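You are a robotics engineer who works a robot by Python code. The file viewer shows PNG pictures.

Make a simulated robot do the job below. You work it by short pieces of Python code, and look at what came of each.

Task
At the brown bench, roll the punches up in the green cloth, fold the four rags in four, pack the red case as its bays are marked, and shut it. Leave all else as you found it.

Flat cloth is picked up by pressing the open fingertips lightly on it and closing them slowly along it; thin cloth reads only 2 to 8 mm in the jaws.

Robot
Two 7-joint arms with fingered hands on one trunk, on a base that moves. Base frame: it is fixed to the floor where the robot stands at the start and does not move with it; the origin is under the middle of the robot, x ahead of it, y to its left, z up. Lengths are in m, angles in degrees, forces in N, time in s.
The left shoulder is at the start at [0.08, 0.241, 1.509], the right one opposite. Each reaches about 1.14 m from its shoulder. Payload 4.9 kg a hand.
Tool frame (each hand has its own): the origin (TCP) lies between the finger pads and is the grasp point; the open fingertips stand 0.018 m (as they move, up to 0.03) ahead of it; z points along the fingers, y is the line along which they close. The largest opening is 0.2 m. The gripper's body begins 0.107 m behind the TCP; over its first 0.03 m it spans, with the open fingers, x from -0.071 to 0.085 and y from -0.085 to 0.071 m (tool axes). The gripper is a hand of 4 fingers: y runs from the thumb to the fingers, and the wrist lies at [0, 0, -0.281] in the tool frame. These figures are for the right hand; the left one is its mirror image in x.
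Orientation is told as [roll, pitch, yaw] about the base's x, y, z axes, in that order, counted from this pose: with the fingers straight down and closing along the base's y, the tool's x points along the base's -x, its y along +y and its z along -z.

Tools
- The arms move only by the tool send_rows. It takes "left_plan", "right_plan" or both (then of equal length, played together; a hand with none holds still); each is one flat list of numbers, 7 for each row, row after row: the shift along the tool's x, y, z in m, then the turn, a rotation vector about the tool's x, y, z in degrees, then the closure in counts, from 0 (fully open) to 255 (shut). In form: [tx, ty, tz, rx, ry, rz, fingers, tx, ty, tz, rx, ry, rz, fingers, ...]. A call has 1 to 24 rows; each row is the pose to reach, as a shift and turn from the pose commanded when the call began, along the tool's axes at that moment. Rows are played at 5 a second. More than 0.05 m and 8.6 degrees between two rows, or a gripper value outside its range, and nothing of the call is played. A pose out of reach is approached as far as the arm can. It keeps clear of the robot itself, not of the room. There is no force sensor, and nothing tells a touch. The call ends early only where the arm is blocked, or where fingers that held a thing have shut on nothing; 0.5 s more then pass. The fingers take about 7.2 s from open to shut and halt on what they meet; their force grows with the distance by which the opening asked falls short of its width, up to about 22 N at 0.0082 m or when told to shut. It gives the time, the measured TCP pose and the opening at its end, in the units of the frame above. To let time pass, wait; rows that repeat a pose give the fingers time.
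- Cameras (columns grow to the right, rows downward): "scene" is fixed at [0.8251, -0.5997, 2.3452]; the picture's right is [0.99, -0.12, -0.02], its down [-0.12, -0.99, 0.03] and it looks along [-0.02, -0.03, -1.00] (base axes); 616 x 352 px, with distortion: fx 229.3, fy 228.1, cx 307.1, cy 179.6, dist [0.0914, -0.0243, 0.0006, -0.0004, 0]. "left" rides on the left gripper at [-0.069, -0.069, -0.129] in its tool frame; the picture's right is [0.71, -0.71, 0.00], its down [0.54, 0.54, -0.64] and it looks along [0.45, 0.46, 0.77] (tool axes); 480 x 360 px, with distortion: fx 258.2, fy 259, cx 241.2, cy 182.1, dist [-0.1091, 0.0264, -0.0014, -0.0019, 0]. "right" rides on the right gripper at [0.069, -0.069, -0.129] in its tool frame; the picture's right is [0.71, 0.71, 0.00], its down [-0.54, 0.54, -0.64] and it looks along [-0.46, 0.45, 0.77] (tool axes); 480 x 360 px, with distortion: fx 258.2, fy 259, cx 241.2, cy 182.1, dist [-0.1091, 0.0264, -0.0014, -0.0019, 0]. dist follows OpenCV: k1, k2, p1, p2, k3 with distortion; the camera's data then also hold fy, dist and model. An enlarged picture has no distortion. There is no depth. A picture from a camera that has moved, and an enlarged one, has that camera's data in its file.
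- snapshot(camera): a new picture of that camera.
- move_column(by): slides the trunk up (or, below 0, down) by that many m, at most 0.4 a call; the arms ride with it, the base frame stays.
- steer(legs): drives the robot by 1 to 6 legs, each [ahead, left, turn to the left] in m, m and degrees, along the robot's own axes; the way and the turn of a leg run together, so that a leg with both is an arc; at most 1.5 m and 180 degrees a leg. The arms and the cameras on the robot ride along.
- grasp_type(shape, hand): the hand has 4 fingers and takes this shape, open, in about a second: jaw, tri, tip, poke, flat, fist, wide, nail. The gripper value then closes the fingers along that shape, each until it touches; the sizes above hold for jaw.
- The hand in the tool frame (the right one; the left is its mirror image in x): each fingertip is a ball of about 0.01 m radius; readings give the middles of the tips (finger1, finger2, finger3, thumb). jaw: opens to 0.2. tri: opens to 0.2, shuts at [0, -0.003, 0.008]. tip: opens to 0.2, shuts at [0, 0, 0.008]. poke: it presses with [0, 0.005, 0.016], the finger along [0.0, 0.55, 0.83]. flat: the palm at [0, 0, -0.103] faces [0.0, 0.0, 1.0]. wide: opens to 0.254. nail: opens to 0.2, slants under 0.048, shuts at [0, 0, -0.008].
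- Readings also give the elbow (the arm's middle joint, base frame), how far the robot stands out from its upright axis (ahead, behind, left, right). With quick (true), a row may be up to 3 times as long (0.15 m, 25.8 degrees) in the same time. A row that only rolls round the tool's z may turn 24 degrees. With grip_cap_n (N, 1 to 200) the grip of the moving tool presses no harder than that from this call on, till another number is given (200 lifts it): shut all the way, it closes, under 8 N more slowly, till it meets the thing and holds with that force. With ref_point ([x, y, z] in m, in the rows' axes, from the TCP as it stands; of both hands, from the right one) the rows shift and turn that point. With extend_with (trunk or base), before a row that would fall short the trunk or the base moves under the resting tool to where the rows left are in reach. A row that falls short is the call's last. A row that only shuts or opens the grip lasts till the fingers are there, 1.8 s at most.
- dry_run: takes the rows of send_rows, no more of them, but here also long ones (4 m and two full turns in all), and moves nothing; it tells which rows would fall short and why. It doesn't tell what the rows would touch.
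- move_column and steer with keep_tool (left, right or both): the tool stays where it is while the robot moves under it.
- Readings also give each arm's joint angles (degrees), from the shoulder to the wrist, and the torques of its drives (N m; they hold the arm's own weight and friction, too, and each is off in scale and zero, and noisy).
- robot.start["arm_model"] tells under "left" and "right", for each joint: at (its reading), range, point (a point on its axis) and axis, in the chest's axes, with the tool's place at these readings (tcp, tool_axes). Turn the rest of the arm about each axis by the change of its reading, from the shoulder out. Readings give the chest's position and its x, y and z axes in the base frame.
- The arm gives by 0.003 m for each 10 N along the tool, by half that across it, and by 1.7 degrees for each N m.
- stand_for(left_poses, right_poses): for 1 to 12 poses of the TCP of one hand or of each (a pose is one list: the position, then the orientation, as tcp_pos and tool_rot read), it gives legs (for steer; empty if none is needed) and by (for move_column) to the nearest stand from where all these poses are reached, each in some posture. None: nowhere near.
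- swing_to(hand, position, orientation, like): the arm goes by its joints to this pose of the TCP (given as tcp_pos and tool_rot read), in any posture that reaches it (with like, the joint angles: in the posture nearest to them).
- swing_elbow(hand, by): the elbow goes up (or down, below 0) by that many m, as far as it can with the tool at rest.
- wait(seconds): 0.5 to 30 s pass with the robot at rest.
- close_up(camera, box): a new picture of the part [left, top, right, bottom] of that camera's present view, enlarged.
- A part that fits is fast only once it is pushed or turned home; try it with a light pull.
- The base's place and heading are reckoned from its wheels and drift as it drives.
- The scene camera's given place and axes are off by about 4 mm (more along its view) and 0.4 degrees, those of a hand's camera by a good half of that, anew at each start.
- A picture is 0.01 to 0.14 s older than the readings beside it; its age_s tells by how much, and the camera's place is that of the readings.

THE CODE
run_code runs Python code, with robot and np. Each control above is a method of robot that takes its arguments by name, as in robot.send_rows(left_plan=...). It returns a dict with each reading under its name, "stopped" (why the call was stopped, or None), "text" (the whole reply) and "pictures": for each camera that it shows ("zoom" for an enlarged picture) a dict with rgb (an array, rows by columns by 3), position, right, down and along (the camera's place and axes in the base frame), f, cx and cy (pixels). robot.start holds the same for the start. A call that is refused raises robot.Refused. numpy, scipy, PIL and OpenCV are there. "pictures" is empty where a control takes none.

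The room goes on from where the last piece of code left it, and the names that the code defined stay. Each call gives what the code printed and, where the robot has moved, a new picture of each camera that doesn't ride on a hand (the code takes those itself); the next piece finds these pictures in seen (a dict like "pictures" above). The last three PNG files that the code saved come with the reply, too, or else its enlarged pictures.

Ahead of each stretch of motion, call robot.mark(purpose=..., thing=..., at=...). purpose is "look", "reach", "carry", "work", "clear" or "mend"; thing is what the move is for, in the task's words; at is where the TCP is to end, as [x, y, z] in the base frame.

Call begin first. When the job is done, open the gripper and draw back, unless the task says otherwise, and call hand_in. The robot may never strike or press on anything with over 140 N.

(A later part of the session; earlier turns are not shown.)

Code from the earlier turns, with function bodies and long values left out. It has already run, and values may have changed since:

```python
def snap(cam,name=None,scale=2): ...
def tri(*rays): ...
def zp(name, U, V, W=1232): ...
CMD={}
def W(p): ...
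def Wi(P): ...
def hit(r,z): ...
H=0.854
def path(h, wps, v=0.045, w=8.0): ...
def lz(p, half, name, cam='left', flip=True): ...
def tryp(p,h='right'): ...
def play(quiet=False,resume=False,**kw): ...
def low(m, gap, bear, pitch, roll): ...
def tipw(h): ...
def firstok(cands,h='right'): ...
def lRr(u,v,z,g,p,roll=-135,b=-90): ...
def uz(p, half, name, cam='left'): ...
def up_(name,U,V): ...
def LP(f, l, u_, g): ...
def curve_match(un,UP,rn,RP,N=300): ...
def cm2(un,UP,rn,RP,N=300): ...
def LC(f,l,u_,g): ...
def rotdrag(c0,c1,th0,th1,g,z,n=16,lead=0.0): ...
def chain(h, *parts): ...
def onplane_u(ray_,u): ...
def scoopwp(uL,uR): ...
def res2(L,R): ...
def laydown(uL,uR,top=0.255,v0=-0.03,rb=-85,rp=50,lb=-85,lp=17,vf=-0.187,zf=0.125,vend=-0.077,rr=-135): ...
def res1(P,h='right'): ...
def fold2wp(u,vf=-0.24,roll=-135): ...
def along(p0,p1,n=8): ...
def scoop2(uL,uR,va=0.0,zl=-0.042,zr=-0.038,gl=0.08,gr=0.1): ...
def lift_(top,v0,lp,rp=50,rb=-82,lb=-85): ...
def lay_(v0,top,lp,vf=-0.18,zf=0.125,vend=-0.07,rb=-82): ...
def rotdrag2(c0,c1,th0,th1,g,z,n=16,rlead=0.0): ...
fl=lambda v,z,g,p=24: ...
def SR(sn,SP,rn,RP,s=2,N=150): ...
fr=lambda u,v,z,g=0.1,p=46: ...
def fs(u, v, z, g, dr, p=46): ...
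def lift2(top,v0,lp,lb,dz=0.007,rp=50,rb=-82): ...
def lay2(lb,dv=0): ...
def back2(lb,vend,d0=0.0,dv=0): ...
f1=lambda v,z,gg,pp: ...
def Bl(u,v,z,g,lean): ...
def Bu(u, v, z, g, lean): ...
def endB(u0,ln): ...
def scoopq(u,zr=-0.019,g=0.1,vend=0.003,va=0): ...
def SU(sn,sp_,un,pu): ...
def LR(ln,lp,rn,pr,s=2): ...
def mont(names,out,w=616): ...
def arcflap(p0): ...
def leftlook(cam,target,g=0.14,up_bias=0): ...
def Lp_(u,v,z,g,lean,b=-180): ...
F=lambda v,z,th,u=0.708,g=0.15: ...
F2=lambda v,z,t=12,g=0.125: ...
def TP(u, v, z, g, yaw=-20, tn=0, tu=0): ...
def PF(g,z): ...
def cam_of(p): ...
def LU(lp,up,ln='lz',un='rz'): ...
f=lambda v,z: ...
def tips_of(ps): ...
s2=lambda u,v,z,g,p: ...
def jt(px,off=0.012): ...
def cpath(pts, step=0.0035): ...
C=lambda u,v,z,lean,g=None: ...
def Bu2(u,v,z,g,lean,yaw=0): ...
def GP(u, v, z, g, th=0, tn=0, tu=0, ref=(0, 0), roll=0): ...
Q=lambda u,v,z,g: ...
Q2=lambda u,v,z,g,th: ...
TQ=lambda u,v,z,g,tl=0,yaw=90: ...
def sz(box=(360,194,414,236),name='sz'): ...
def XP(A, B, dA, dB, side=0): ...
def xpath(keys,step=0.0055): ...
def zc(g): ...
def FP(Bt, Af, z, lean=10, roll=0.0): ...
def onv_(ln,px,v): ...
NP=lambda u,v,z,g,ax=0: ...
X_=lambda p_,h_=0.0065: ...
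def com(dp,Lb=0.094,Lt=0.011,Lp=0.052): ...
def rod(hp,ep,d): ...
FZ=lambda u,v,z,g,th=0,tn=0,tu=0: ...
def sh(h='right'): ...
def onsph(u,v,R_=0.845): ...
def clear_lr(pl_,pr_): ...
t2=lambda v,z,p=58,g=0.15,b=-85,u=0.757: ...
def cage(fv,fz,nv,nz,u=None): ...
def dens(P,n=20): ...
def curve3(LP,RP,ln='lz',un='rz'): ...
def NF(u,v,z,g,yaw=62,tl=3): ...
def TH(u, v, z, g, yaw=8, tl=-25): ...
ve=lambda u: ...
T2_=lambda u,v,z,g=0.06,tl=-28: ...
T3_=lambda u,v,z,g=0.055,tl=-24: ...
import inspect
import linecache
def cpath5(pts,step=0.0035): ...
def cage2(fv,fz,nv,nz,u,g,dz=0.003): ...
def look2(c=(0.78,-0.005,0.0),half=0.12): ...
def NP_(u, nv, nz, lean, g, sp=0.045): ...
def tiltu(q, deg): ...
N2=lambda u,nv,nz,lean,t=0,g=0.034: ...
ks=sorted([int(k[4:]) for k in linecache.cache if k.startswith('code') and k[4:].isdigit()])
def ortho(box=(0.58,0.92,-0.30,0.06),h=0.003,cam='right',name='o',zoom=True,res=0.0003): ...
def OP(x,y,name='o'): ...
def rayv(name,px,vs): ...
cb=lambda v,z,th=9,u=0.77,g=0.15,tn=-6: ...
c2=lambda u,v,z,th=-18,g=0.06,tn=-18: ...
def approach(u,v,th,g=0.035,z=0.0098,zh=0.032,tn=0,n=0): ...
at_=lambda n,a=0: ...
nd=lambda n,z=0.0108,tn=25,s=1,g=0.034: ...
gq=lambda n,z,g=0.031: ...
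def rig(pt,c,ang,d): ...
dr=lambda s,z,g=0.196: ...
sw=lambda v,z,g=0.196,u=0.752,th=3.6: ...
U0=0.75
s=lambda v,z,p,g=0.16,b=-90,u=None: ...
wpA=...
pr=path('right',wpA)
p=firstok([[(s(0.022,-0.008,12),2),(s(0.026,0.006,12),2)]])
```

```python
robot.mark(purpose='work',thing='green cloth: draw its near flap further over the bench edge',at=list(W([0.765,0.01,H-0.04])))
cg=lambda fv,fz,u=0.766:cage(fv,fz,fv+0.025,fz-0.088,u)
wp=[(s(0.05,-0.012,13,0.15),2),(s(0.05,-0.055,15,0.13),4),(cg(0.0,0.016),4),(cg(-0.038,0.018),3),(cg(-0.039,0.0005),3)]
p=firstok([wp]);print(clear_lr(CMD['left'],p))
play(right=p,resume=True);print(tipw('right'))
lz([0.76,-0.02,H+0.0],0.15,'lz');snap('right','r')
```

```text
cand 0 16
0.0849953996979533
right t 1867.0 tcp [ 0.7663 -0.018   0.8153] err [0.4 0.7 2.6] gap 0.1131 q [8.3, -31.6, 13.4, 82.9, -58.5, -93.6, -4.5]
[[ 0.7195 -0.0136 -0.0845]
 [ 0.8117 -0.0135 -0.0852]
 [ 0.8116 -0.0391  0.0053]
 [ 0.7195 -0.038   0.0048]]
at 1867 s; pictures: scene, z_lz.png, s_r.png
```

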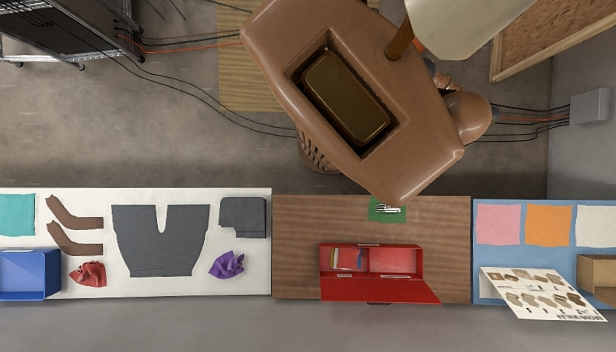

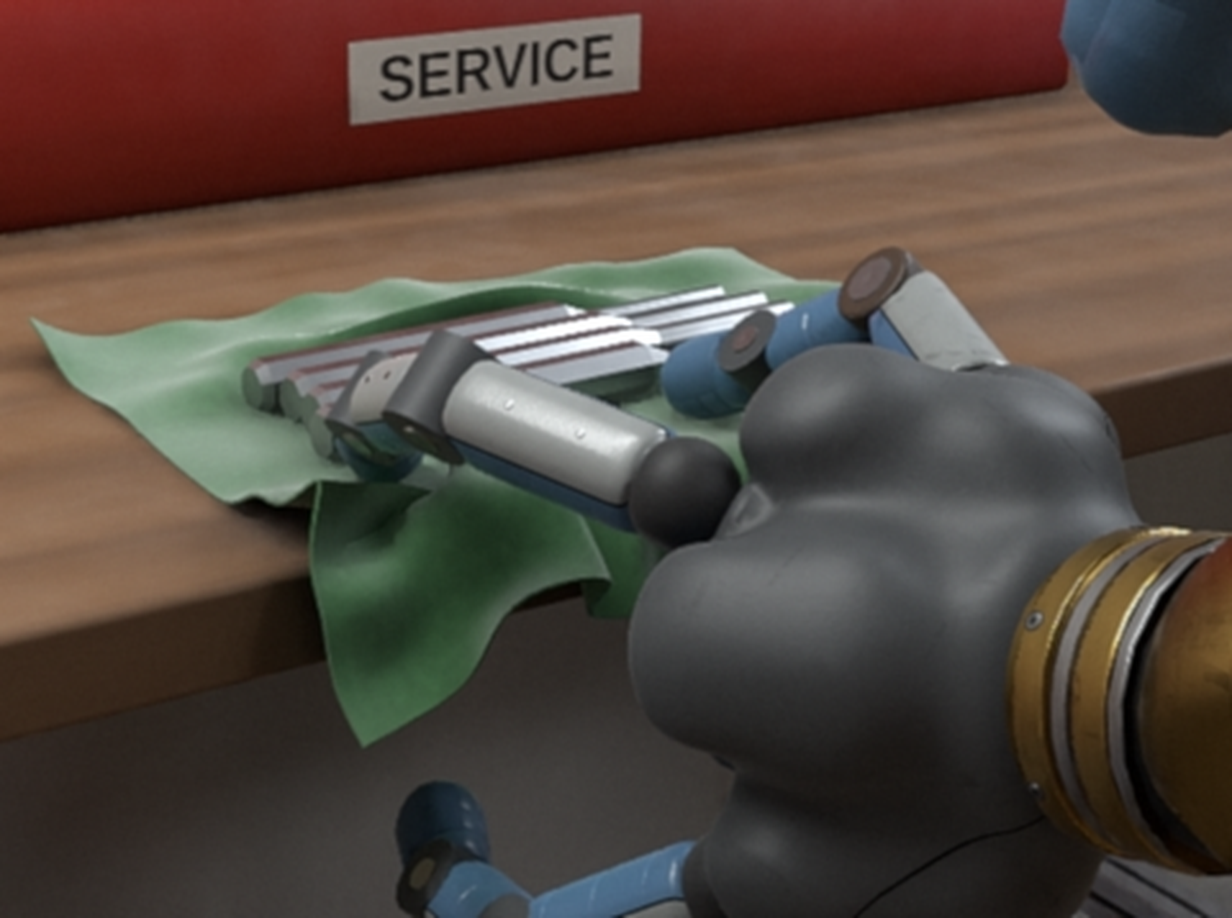

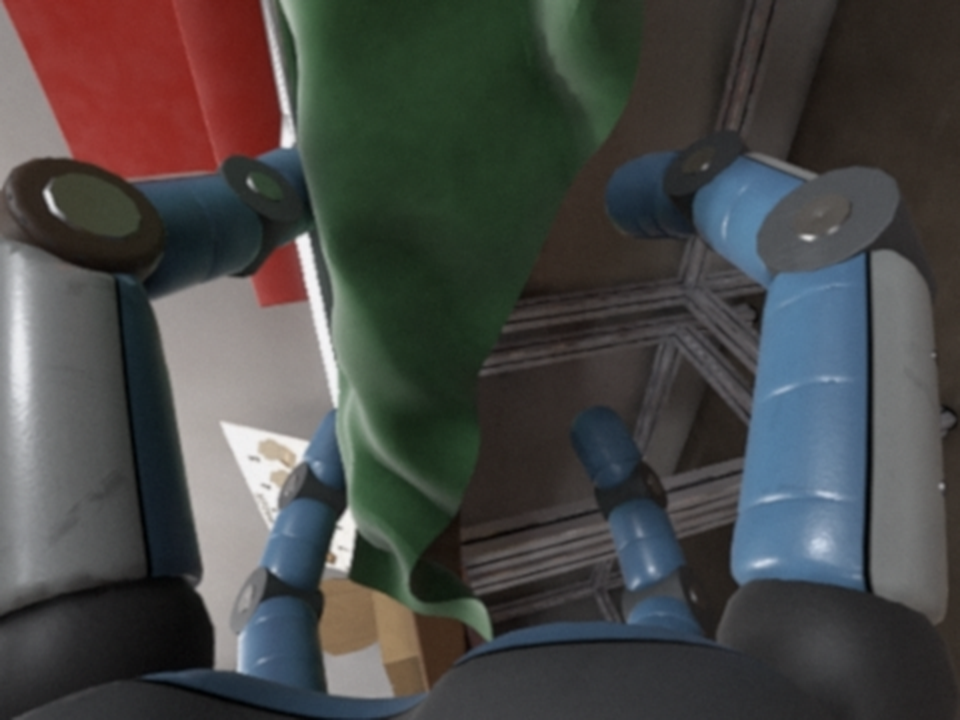

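```python
import inspect
lz([0.76,-0.07,H+0.005],0.16,'a');snap('right','r');sz((355,190,425,248))
```

```text
at 1867 s; pictures: z_a.png, s_r.png, z_sz.png
```

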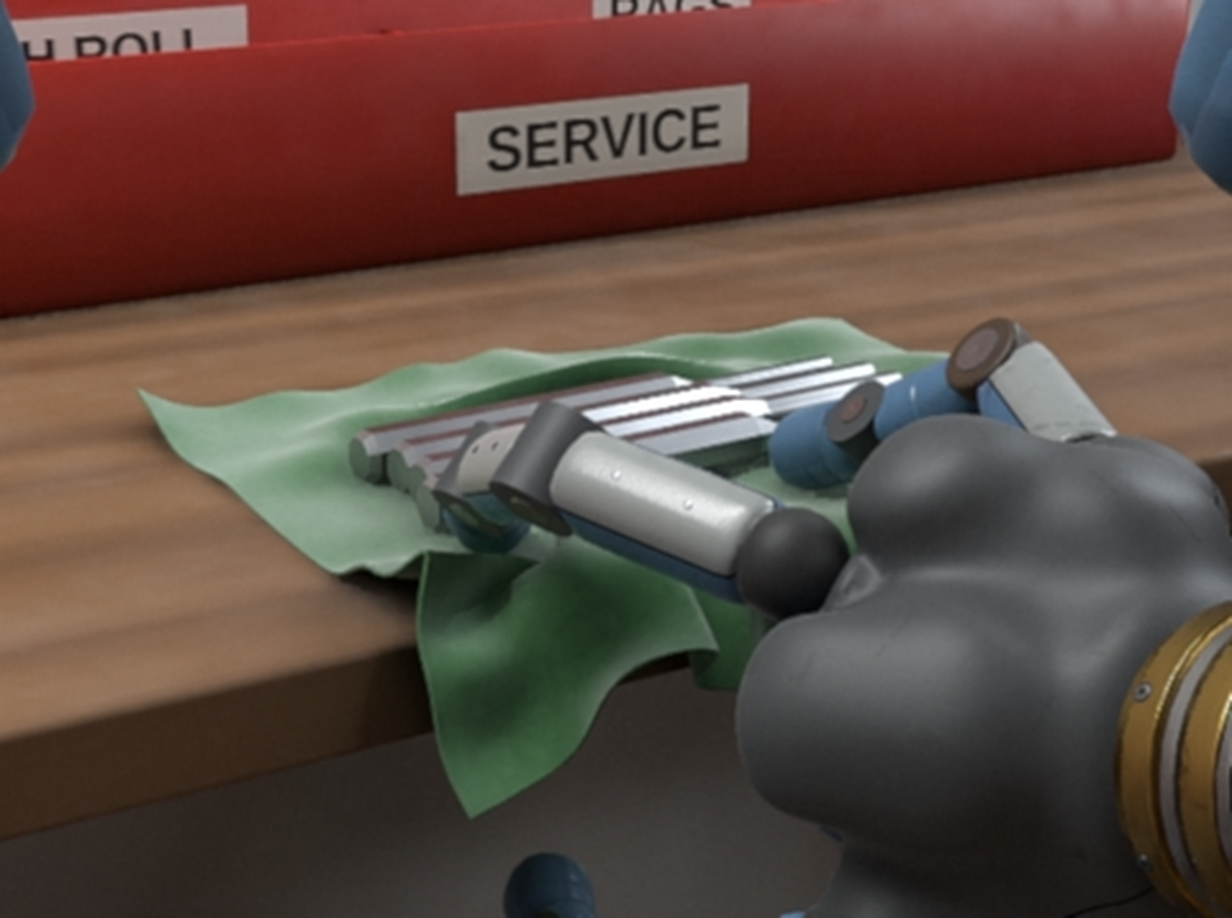

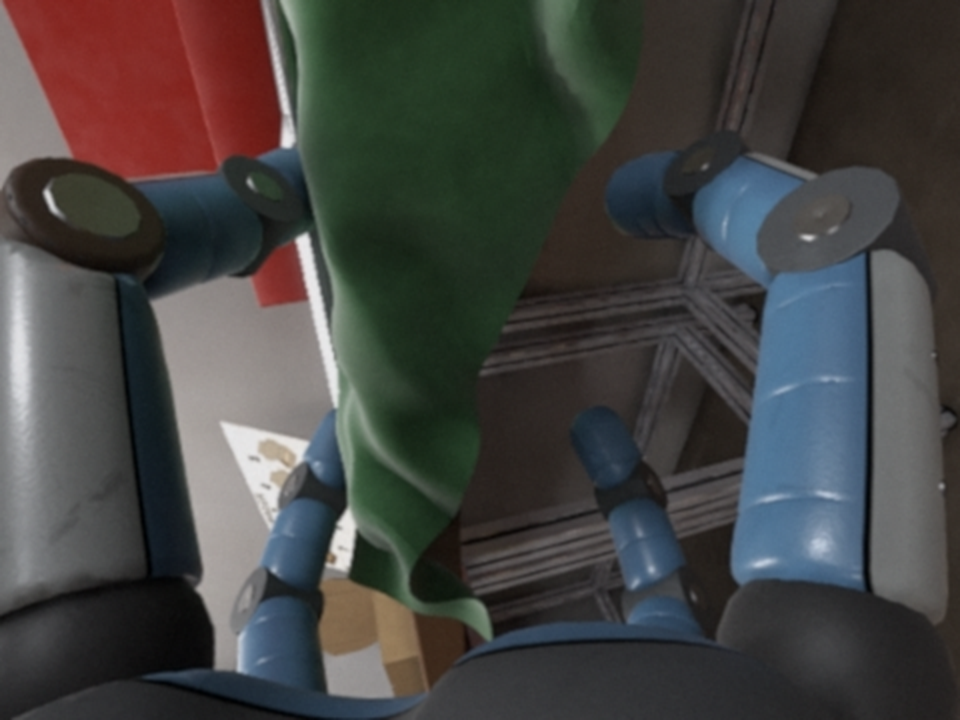

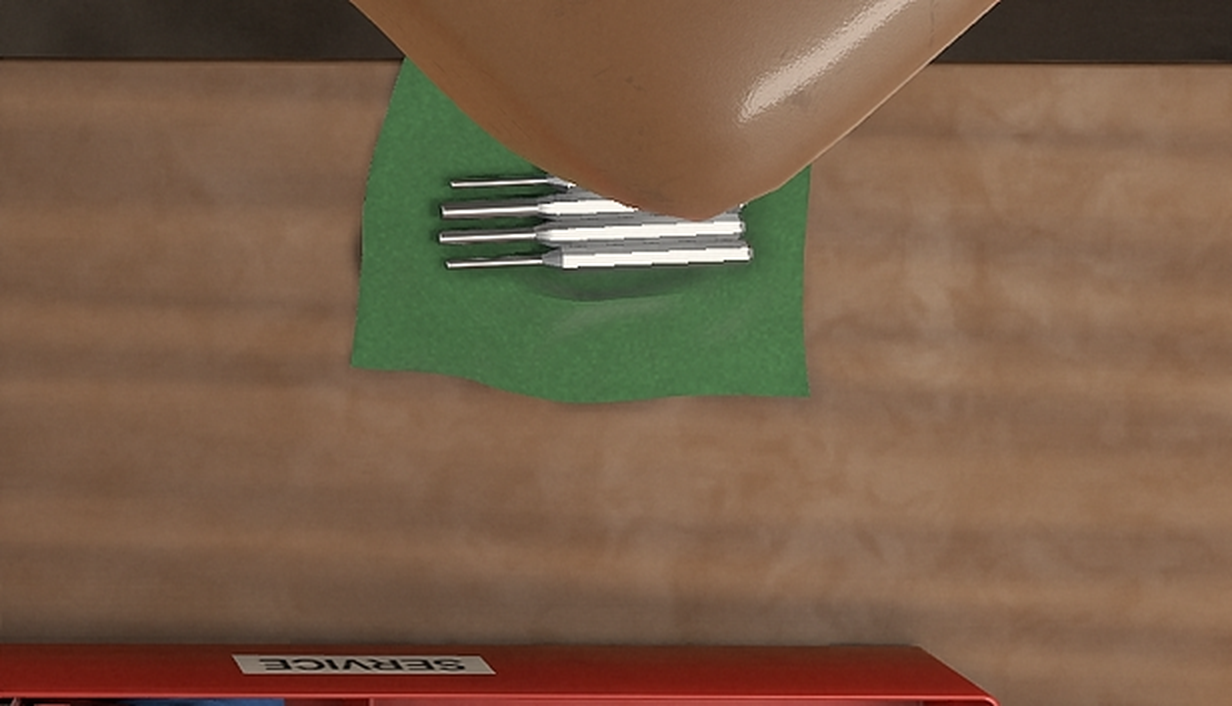

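```python
robot.mark(purpose='work',thing='green cloth',at=list(map(float,cg(-0.004,0.0005)[0])))
p=path('right',[(cg(-0.004,0.0005),6)])
if tryp(p): play(right=p,resume=True)
print(tipw('right'))
lz([0.76,-0.05,H+0.0],0.16,'a');snap('right','r');sz((355,190,425,248))
```

```text
right t 1868.7 tcp [0.7657 0.0144 0.8147] err [-0.5 -1.7  2. ] gap 0.1107 q [9.0, -30.6, 9.6, 83.2, -58.6, -96.8, -3.8]
[[ 0.7238  0.0177 -0.0808]
 [ 0.8077  0.0177 -0.0825]
 [ 0.8099 -0.0071  0.006 ]
 [ 0.7172 -0.0073  0.0045]]
at 1870 s; pictures: scene, z_a.png, s_r.png, z_sz.png
```

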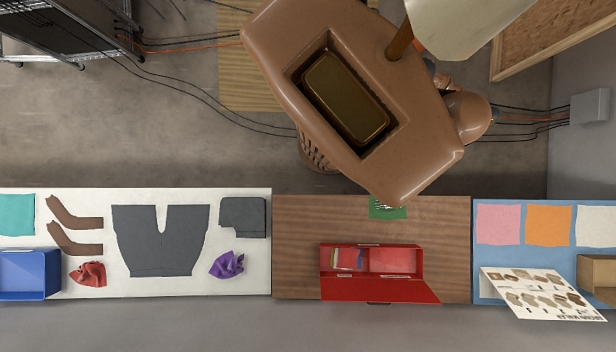

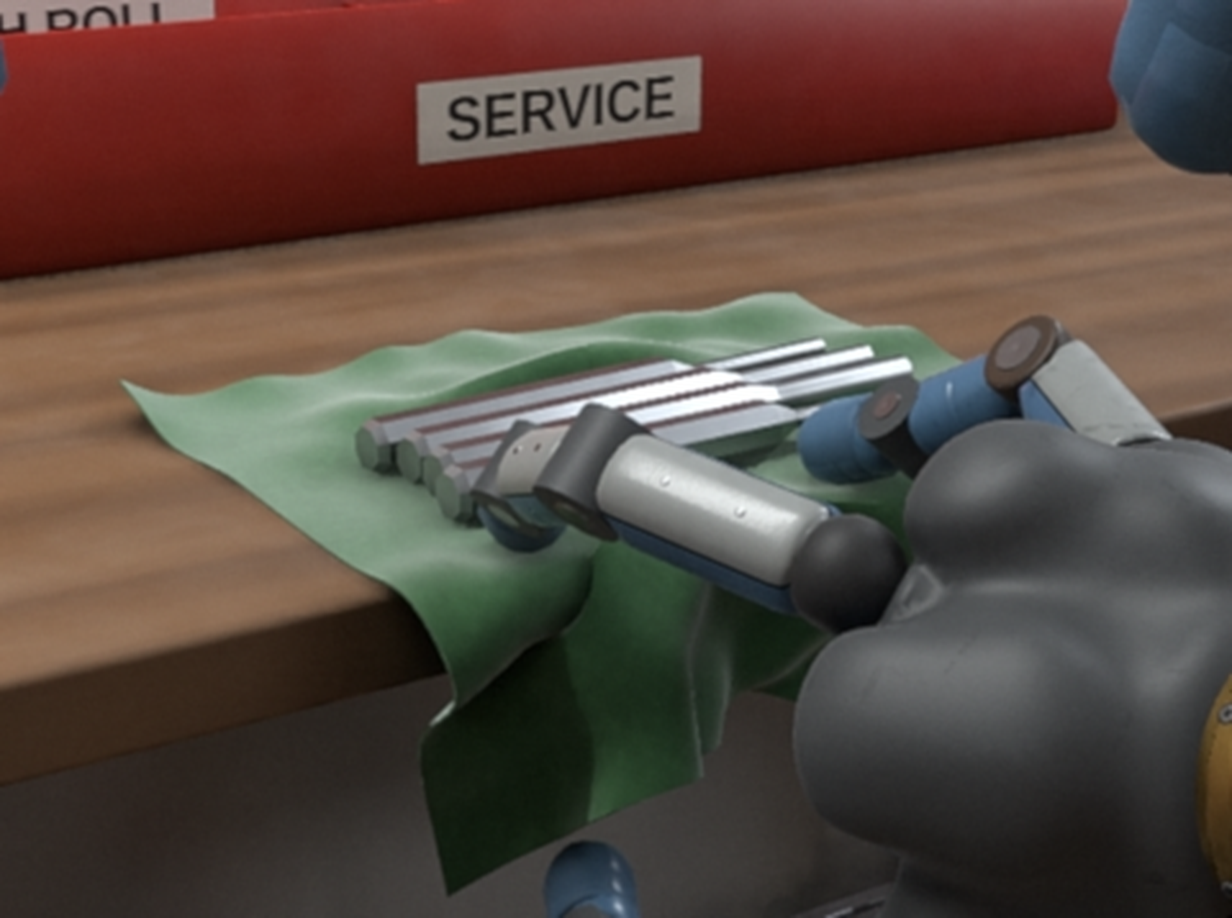

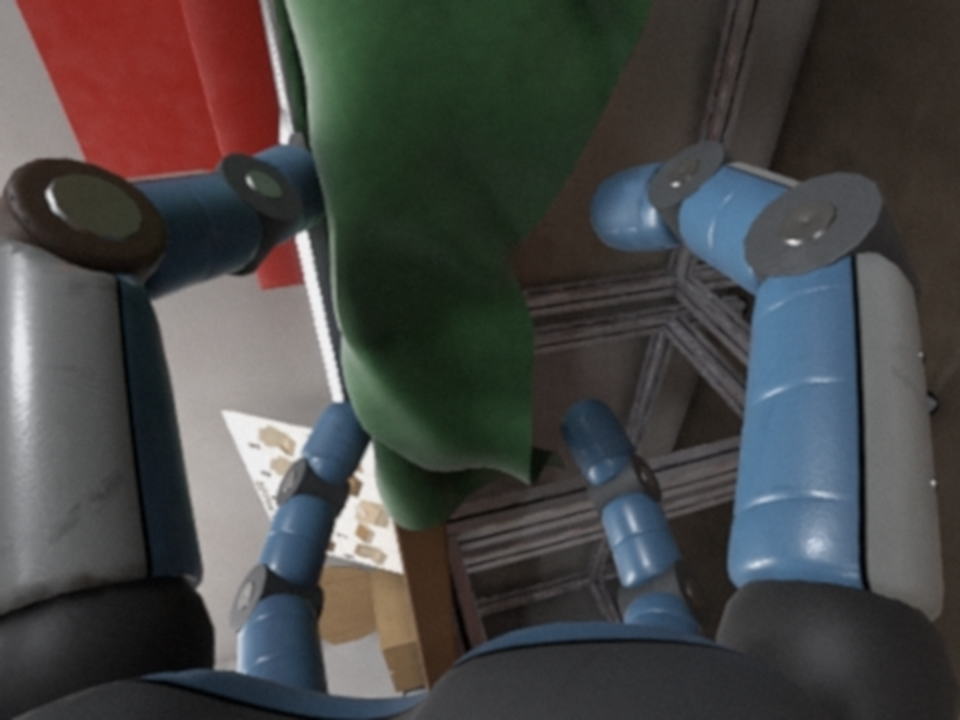

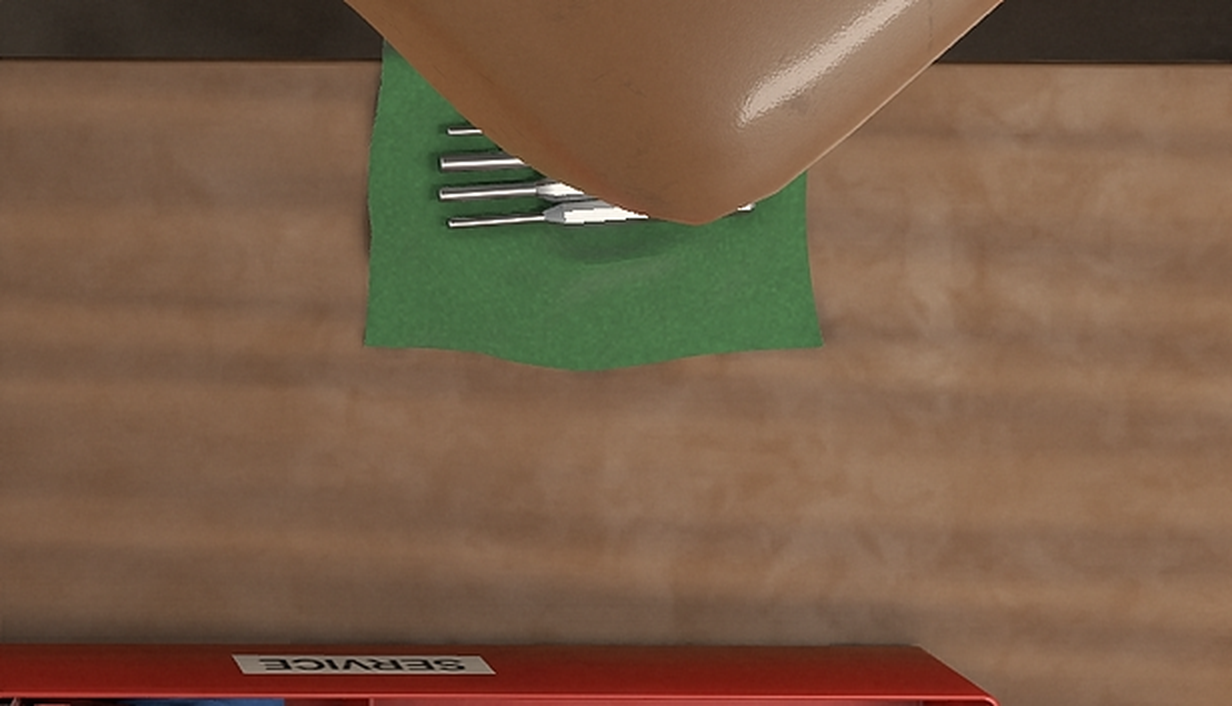

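```python
import linecache
ks=sorted([k for k in linecache.cache if k.startswith('code')],key=lambda k:int(k[4:]))
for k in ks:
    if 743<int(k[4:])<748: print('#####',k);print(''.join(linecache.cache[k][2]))
lz([0.76,-0.02,H-0.02],0.15,'lz');uz([0.76,0.0,H-0.03],0.14,'rz','right')
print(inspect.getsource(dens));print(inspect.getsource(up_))
```

```text
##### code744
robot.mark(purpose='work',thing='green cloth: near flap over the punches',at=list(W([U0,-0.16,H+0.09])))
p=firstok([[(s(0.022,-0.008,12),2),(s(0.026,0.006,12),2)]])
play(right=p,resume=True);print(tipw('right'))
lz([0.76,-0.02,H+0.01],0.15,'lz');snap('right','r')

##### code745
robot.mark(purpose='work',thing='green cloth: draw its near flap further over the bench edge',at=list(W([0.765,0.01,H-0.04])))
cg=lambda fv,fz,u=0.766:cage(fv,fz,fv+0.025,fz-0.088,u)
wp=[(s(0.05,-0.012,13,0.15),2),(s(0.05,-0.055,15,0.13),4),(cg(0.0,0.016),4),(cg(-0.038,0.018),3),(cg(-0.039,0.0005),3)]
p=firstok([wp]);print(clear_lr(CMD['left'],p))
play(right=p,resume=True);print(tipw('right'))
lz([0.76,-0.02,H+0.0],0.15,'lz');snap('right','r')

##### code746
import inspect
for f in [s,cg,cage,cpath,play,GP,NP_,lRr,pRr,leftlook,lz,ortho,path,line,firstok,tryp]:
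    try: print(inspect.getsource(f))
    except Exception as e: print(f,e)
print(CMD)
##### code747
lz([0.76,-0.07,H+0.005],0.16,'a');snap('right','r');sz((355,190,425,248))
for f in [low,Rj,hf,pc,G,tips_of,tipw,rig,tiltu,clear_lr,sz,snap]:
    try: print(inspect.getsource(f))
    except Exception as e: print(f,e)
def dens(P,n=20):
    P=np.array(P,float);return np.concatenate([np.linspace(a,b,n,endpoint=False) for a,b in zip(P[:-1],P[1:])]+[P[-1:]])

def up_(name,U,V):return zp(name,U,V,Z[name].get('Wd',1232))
at 1870 s; pictures: z_lz.png, z_rz.png
```

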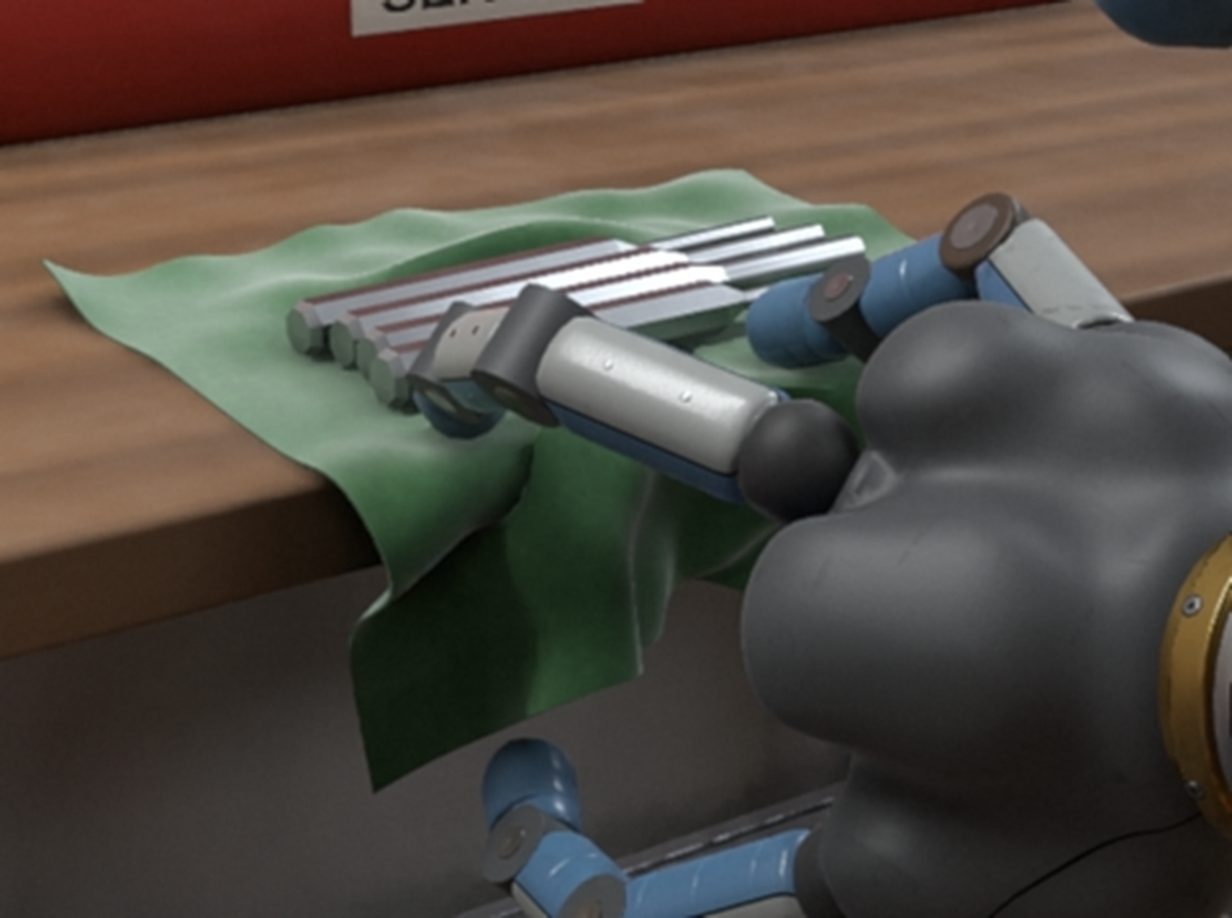

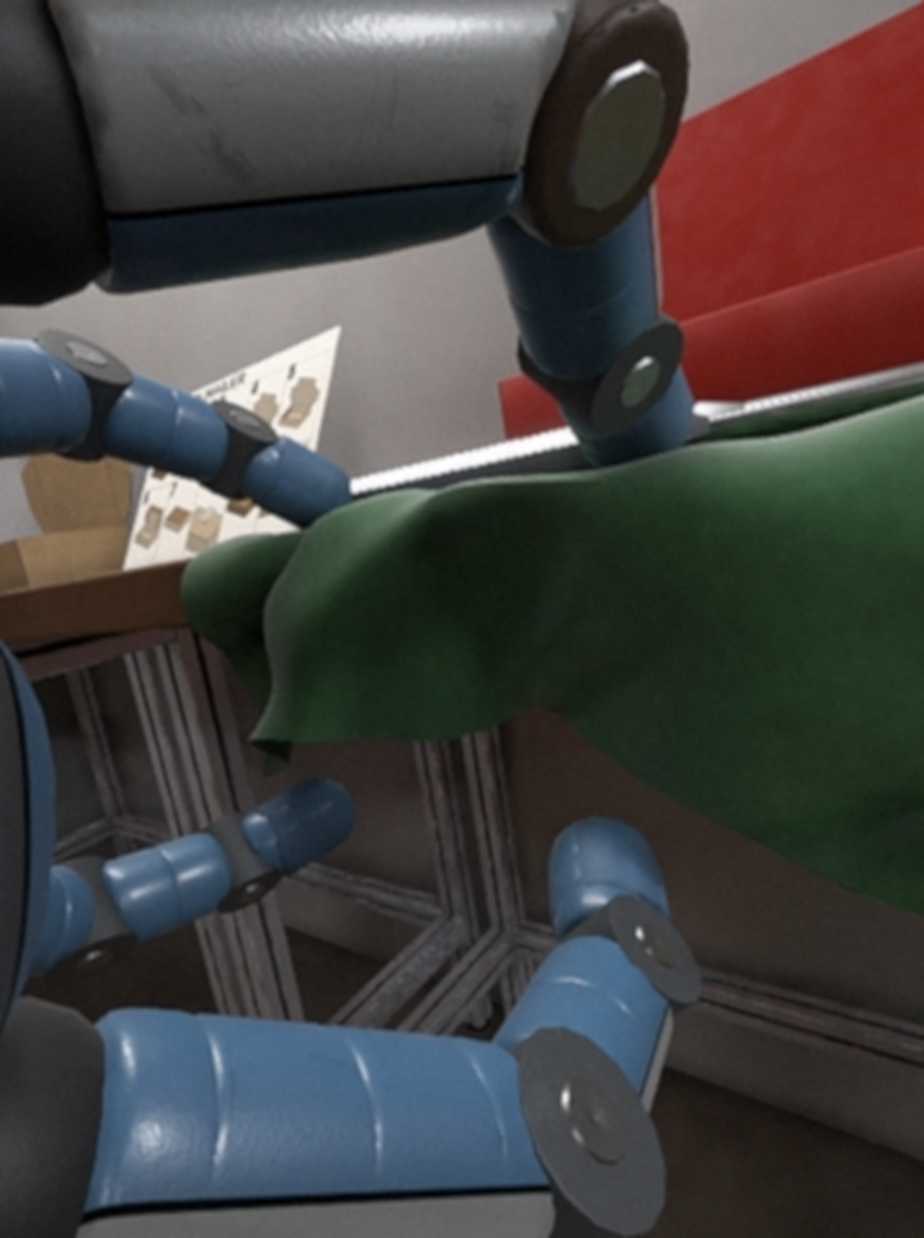

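```python
for a,b in [((640,675),(250,740)),((375,792),(288,760)),((650,645),(440,740)),((690,578),(540,708))]:
    X,e=tri(zp('lz',*a),up_('rz',*b));print((Wi(X)-[0,0,H]).round(3),e)
for px in [(640,675),(375,792),(690,578),(740,588),(530,720)]:print(px,rayv('lz',px,[0,0.01,0.02,0.03]))
for px in [(250,740),(440,740),(540,708),(700,808),(920,905)]:
    o,d=up_('rz',*px);a=Wi(o);b=Wi(o+d)-a
    print(px,[(a+b*(v-a[1])/b[1]-[0,0,H]).round(3).tolist() for v in (0,0.01,0.02,0.03)])
for px in [(305,330),(345,345),(392,380)]:print((Wi(hit(zp('lz',*px),H+0.0045))-[0,0,H]).round(3))
```

```text
[ 0.797  0.046 -0.045] [0.0012807552145236176, 0.0012807552145237073]
[ 0.842  0.004 -0.076] [0.0037639184634775348, 0.003763918463477443]
[ 0.769  0.01  -0.058] [0.0008186670646970666, 0.000818667064696833]
[ 0.747 -0.004 -0.052] [7.597396968141783e-06, 7.5973969681998705e-06]
(640, 675) [[0.764, -0.0, -0.073], [0.771, 0.01, -0.066], [0.778, 0.02, -0.06], [0.786, 0.03, -0.053]]
(375, 792) [[0.839, 0.0, -0.083], [0.844, 0.01, -0.076], [0.85, 0.02, -0.069], [0.855, 0.03, -0.063]]
(690, 578) [[0.75, 0.0, -0.05], [0.757, 0.01, -0.044], [0.765, 0.02, -0.038], [0.772, 0.03, -0.032]]
(740, 588) [[0.734, 0.0, -0.057], [0.742, 0.01, -0.051], [0.75, 0.02, -0.045], [0.758, 0.03, -0.038]]
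(530, 720) [[0.796, -0.0, -0.076], [0.803, 0.01, -0.07], [0.809, 0.02, -0.063], [0.815, 0.03, -0.057]]
(250, 740) [[0.862, 0.0, -0.067], [0.848, 0.01, -0.063], [0.834, 0.02, -0.058], [0.82, 0.03, -0.054]]
(440, 740) [[0.777, 0.0, -0.061], [0.769, 0.01, -0.057], [0.761, 0.02, -0.053], [0.753, 0.03, -0.049]]
(540, 708) [[0.745, 0.0, -0.051], [0.739, 0.01, -0.047], [0.734, 0.02, -0.044], [0.728, 0.03, -0.041]]
(700, 808) [[0.71, 0.0, -0.072], [0.707, 0.01, -0.067], [0.704, 0.02, -0.062], [0.7, 0.03, -0.057]]
(920, 905) [[0.672, 0.0, -0.086], [0.672, 0.01, -0.08], [0.672, 0.02, -0.074], [0.671, 0.03, -0.068]]
[ 0.816 -0.075  0.004]
[ 0.813 -0.06   0.004]
[ 0.815 -0.032  0.004]
at 1870 s; pictures: none, as the robot has not moved
```

```python
U0=0.752;gg=0.185
wp=[(s(0.012,-0.100,13,gg),13),(s(-0.012,-0.096,12,gg),2),(s(-0.012,-0.056,12,gg),3),(s(-0.002,-0.049,12,gg),1),(s(0.011,-0.044,12,gg),2),(s(0.011,-0.020,12,gg),2)]
p=firstok([wp]);print(clear_lr(CMD['left'],p))
print(np.array([tips_of(q)[[0,2]][:,1:].ravel() for q in p]).round(3)[::3])
robot.mark(purpose='reach',thing='green cloth: near flap, from below',at=list(map(float,p[-1][0])))
if p and clear_lr(CMD['left'],p)>0.012:
    play(right=p,resume=True);print(tipw('right'))
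    lz([0.76,-0.02,H],0.15,'lz');snap('right','r')
```

```text
cand 0 23
0.08048869697225527
[[ 0.02  -0.088 -0.005  0.004]
 [ 0.019 -0.091 -0.009  0.013]
 [ 0.016 -0.094 -0.013  0.022]
 [ 0.014 -0.097 -0.017  0.031]
 [ 0.012 -0.1   -0.02   0.041]
 [-0.012 -0.083 -0.042  0.058]
 [-0.002 -0.049 -0.032  0.092]
 [ 0.011 -0.032 -0.019  0.109]]
right t 1874.8 tcp [0.7518 0.0039 0.9061] err [-0.2  0.1 -0.1] gap 0.1854 q [9.2, -38.3, 9.0, 98.9, -61.6, -103.4, -11.0]
[[ 0.6792  0.0113 -0.0201]
 [ 0.8233  0.0119 -0.0202]
 [ 0.8247 -0.0187  0.1207]
 [ 0.6798 -0.0196  0.1218]]
at 1875 s; pictures: scene, z_lz.png, s_r.png
```

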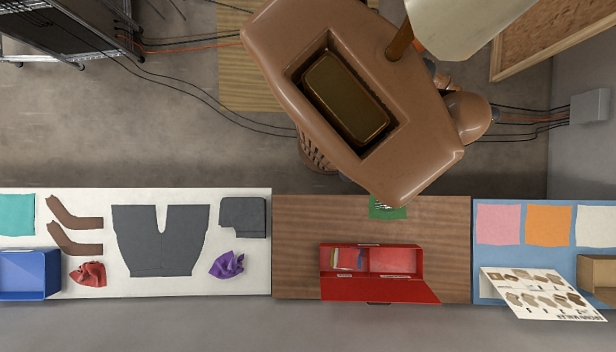

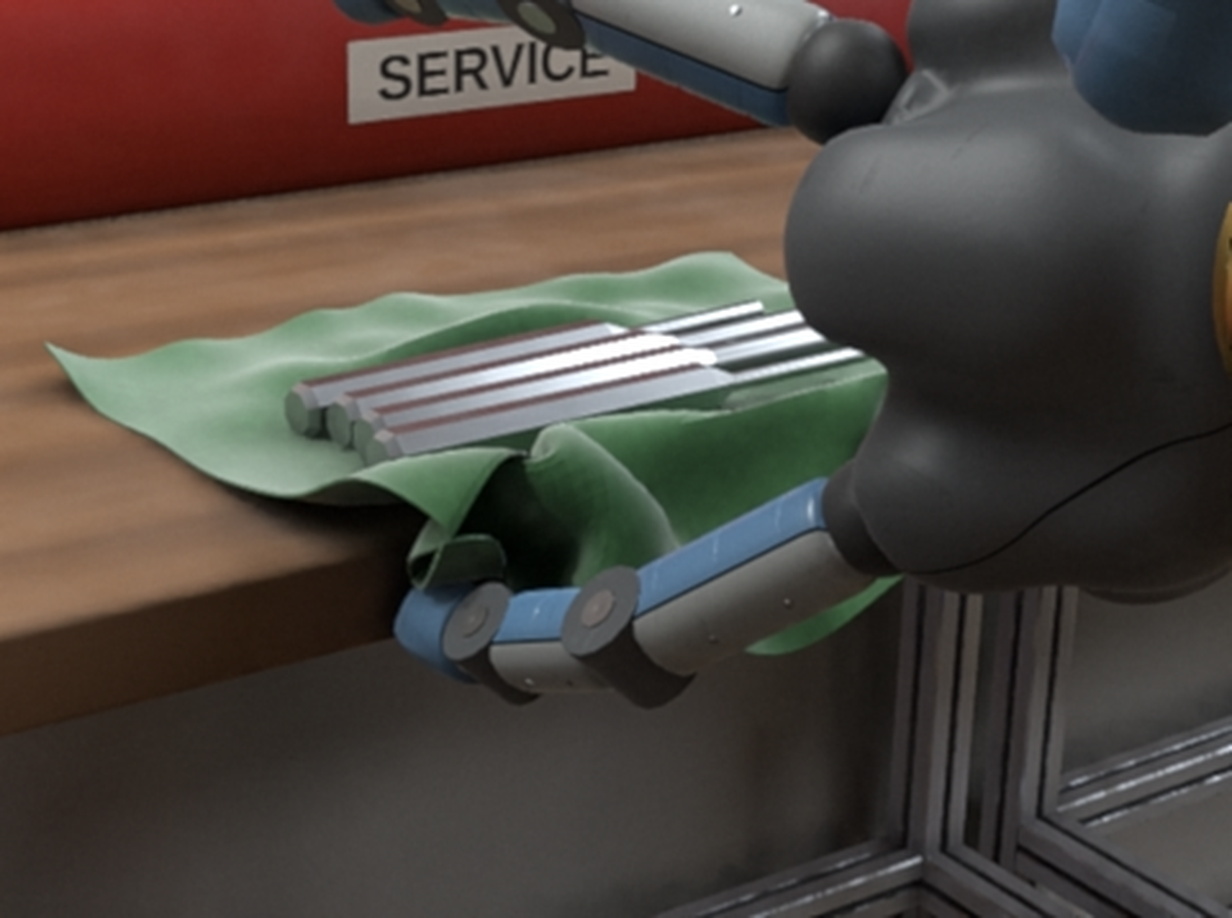

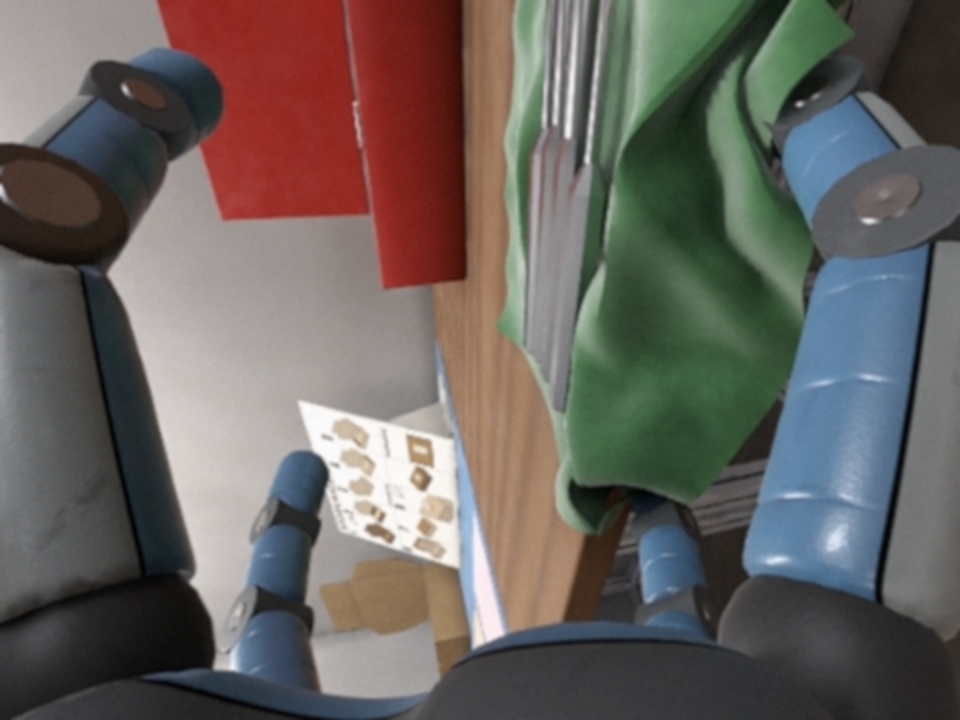

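```python
lz([0.815,0.01,H-0.01],0.06,'lz');uz([0.81,0.015,H-0.01],0.05,'rz','right');uz([0.68,0.01,H-0.015],0.06,'rz2','right')
```

```text
at 1875 s; pictures: z_lz.png, z_rz.png, z_rz2.png
```

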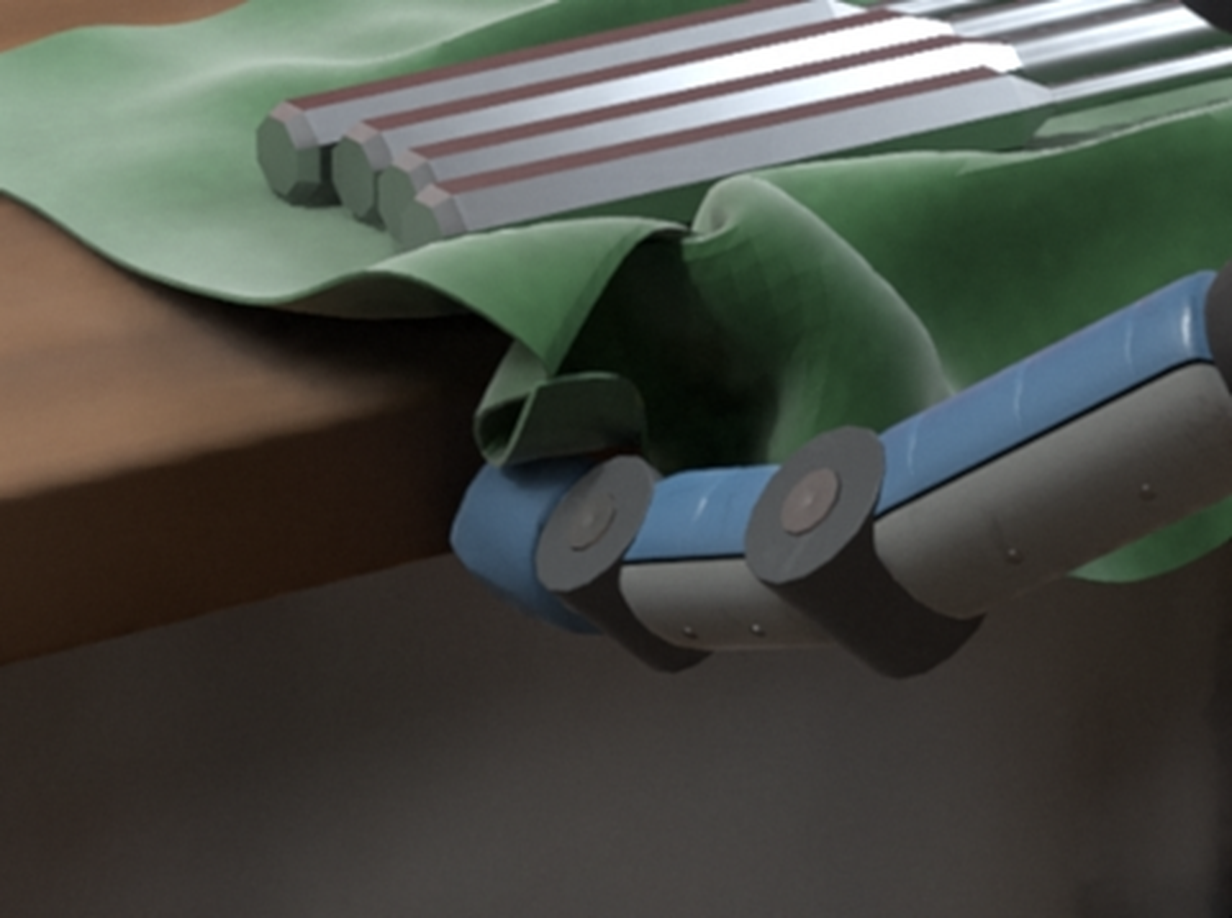

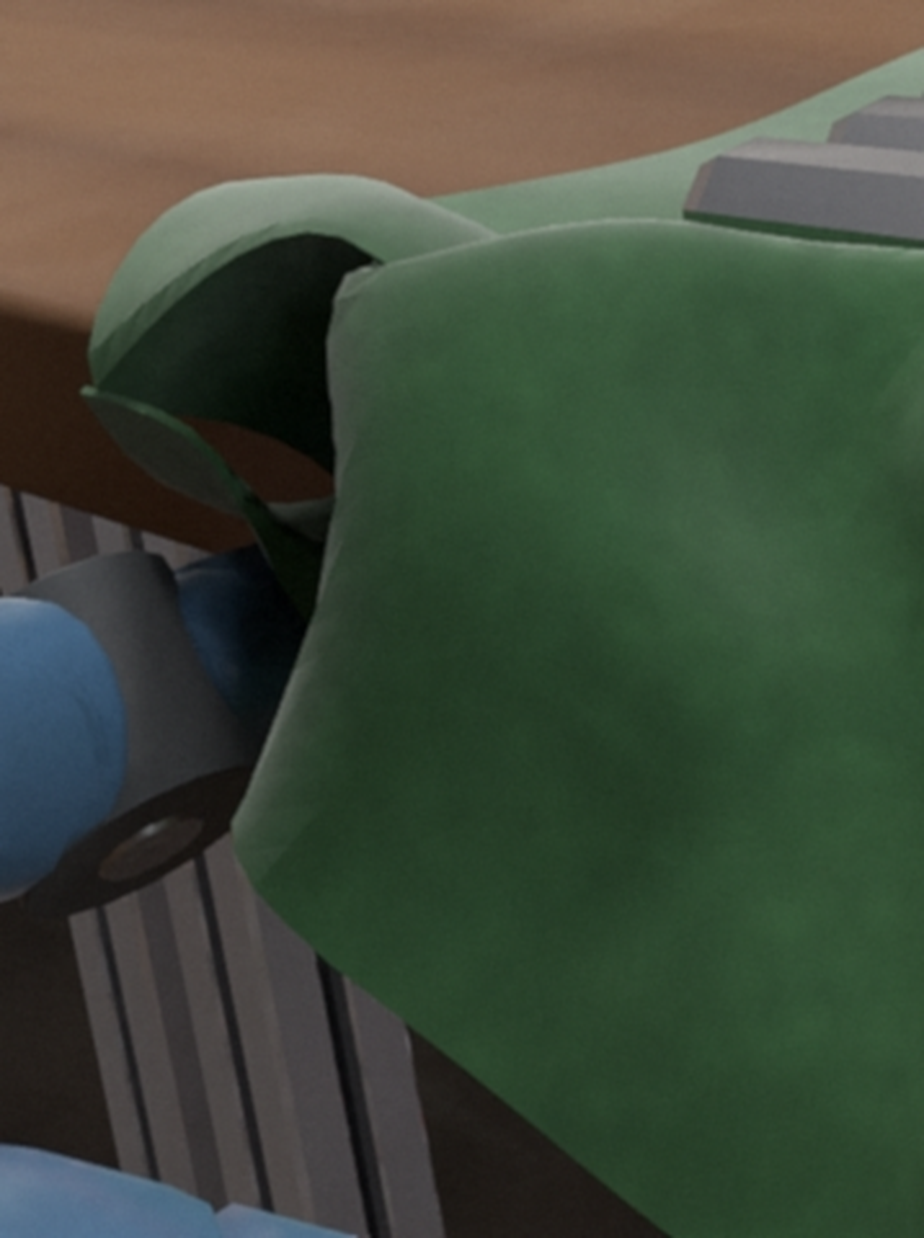

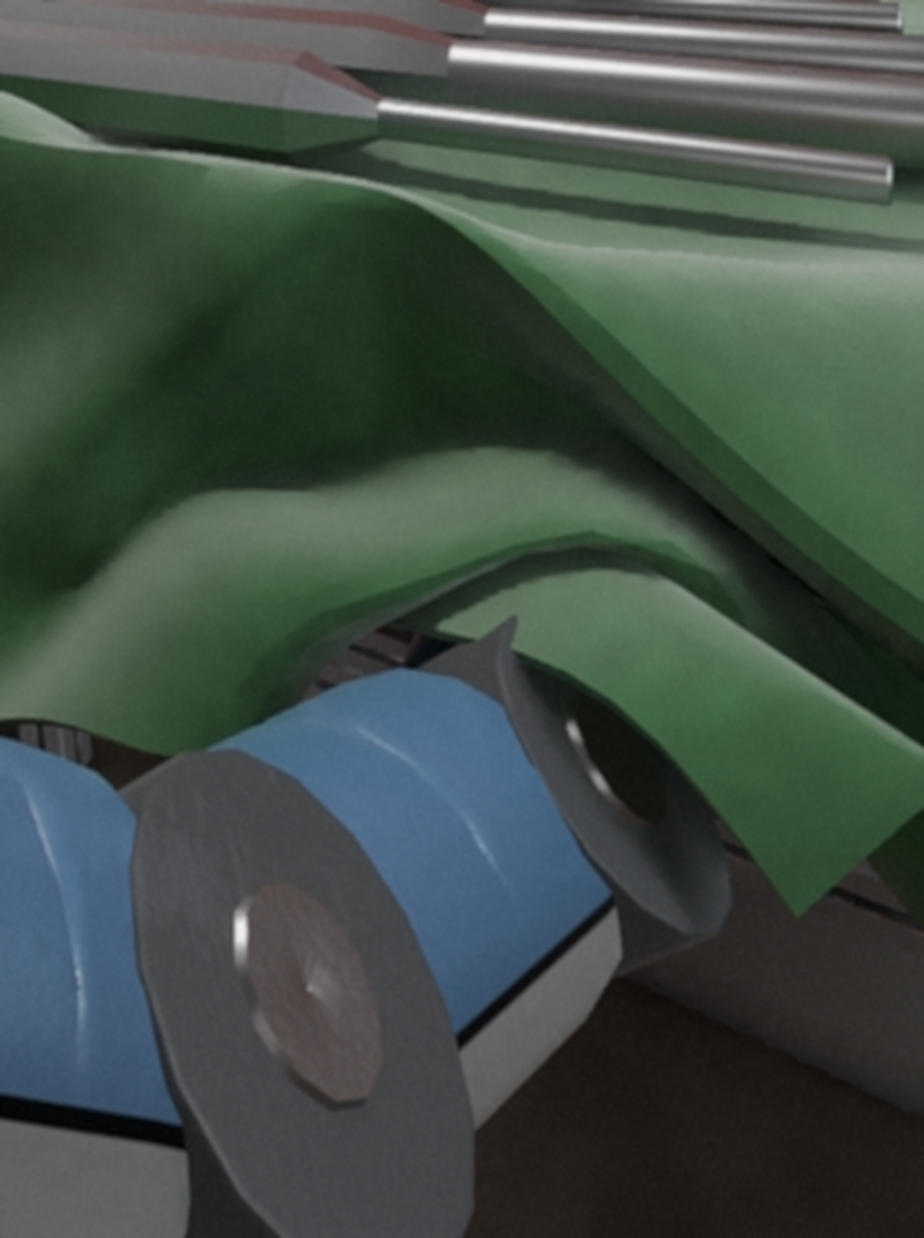

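```python
wp=[(s(0.012,-0.070,12,0.175,u=0.75),3),(s(0.006,-0.084,12,0.148,u=0.742),5)]
p=firstok([wp]);print(clear_lr(CMD['left'],p))
robot.mark(purpose='reach',thing='green cloth: near flap, deeper from below',at=list(map(float,p[-1][0])))
play(right=p,resume=True);print(tipw('right'))
lz([0.76,-0.02,H-0.02],0.15,'lz');uz([0.76,0.0,H-0.03],0.14,'rz','right')
```

```text
cand 0 8
0.08734545302710775
right t 1876.9 tcp [0.7421 0.0014 0.8294] err [ 0.1 -0.2 -0. ] gap 0.15 q [9.3, -32.9, 8.7, 83.5, -60.9, -98.7, -1.9]
[[ 0.6823  0.0063 -0.0843]
 [ 0.8019  0.0061 -0.0847]
 [ 0.8025 -0.0184  0.0315]
 [ 0.6818 -0.0194  0.0328]]
at 1877 s; pictures: scene, z_lz.png, z_rz.png
```

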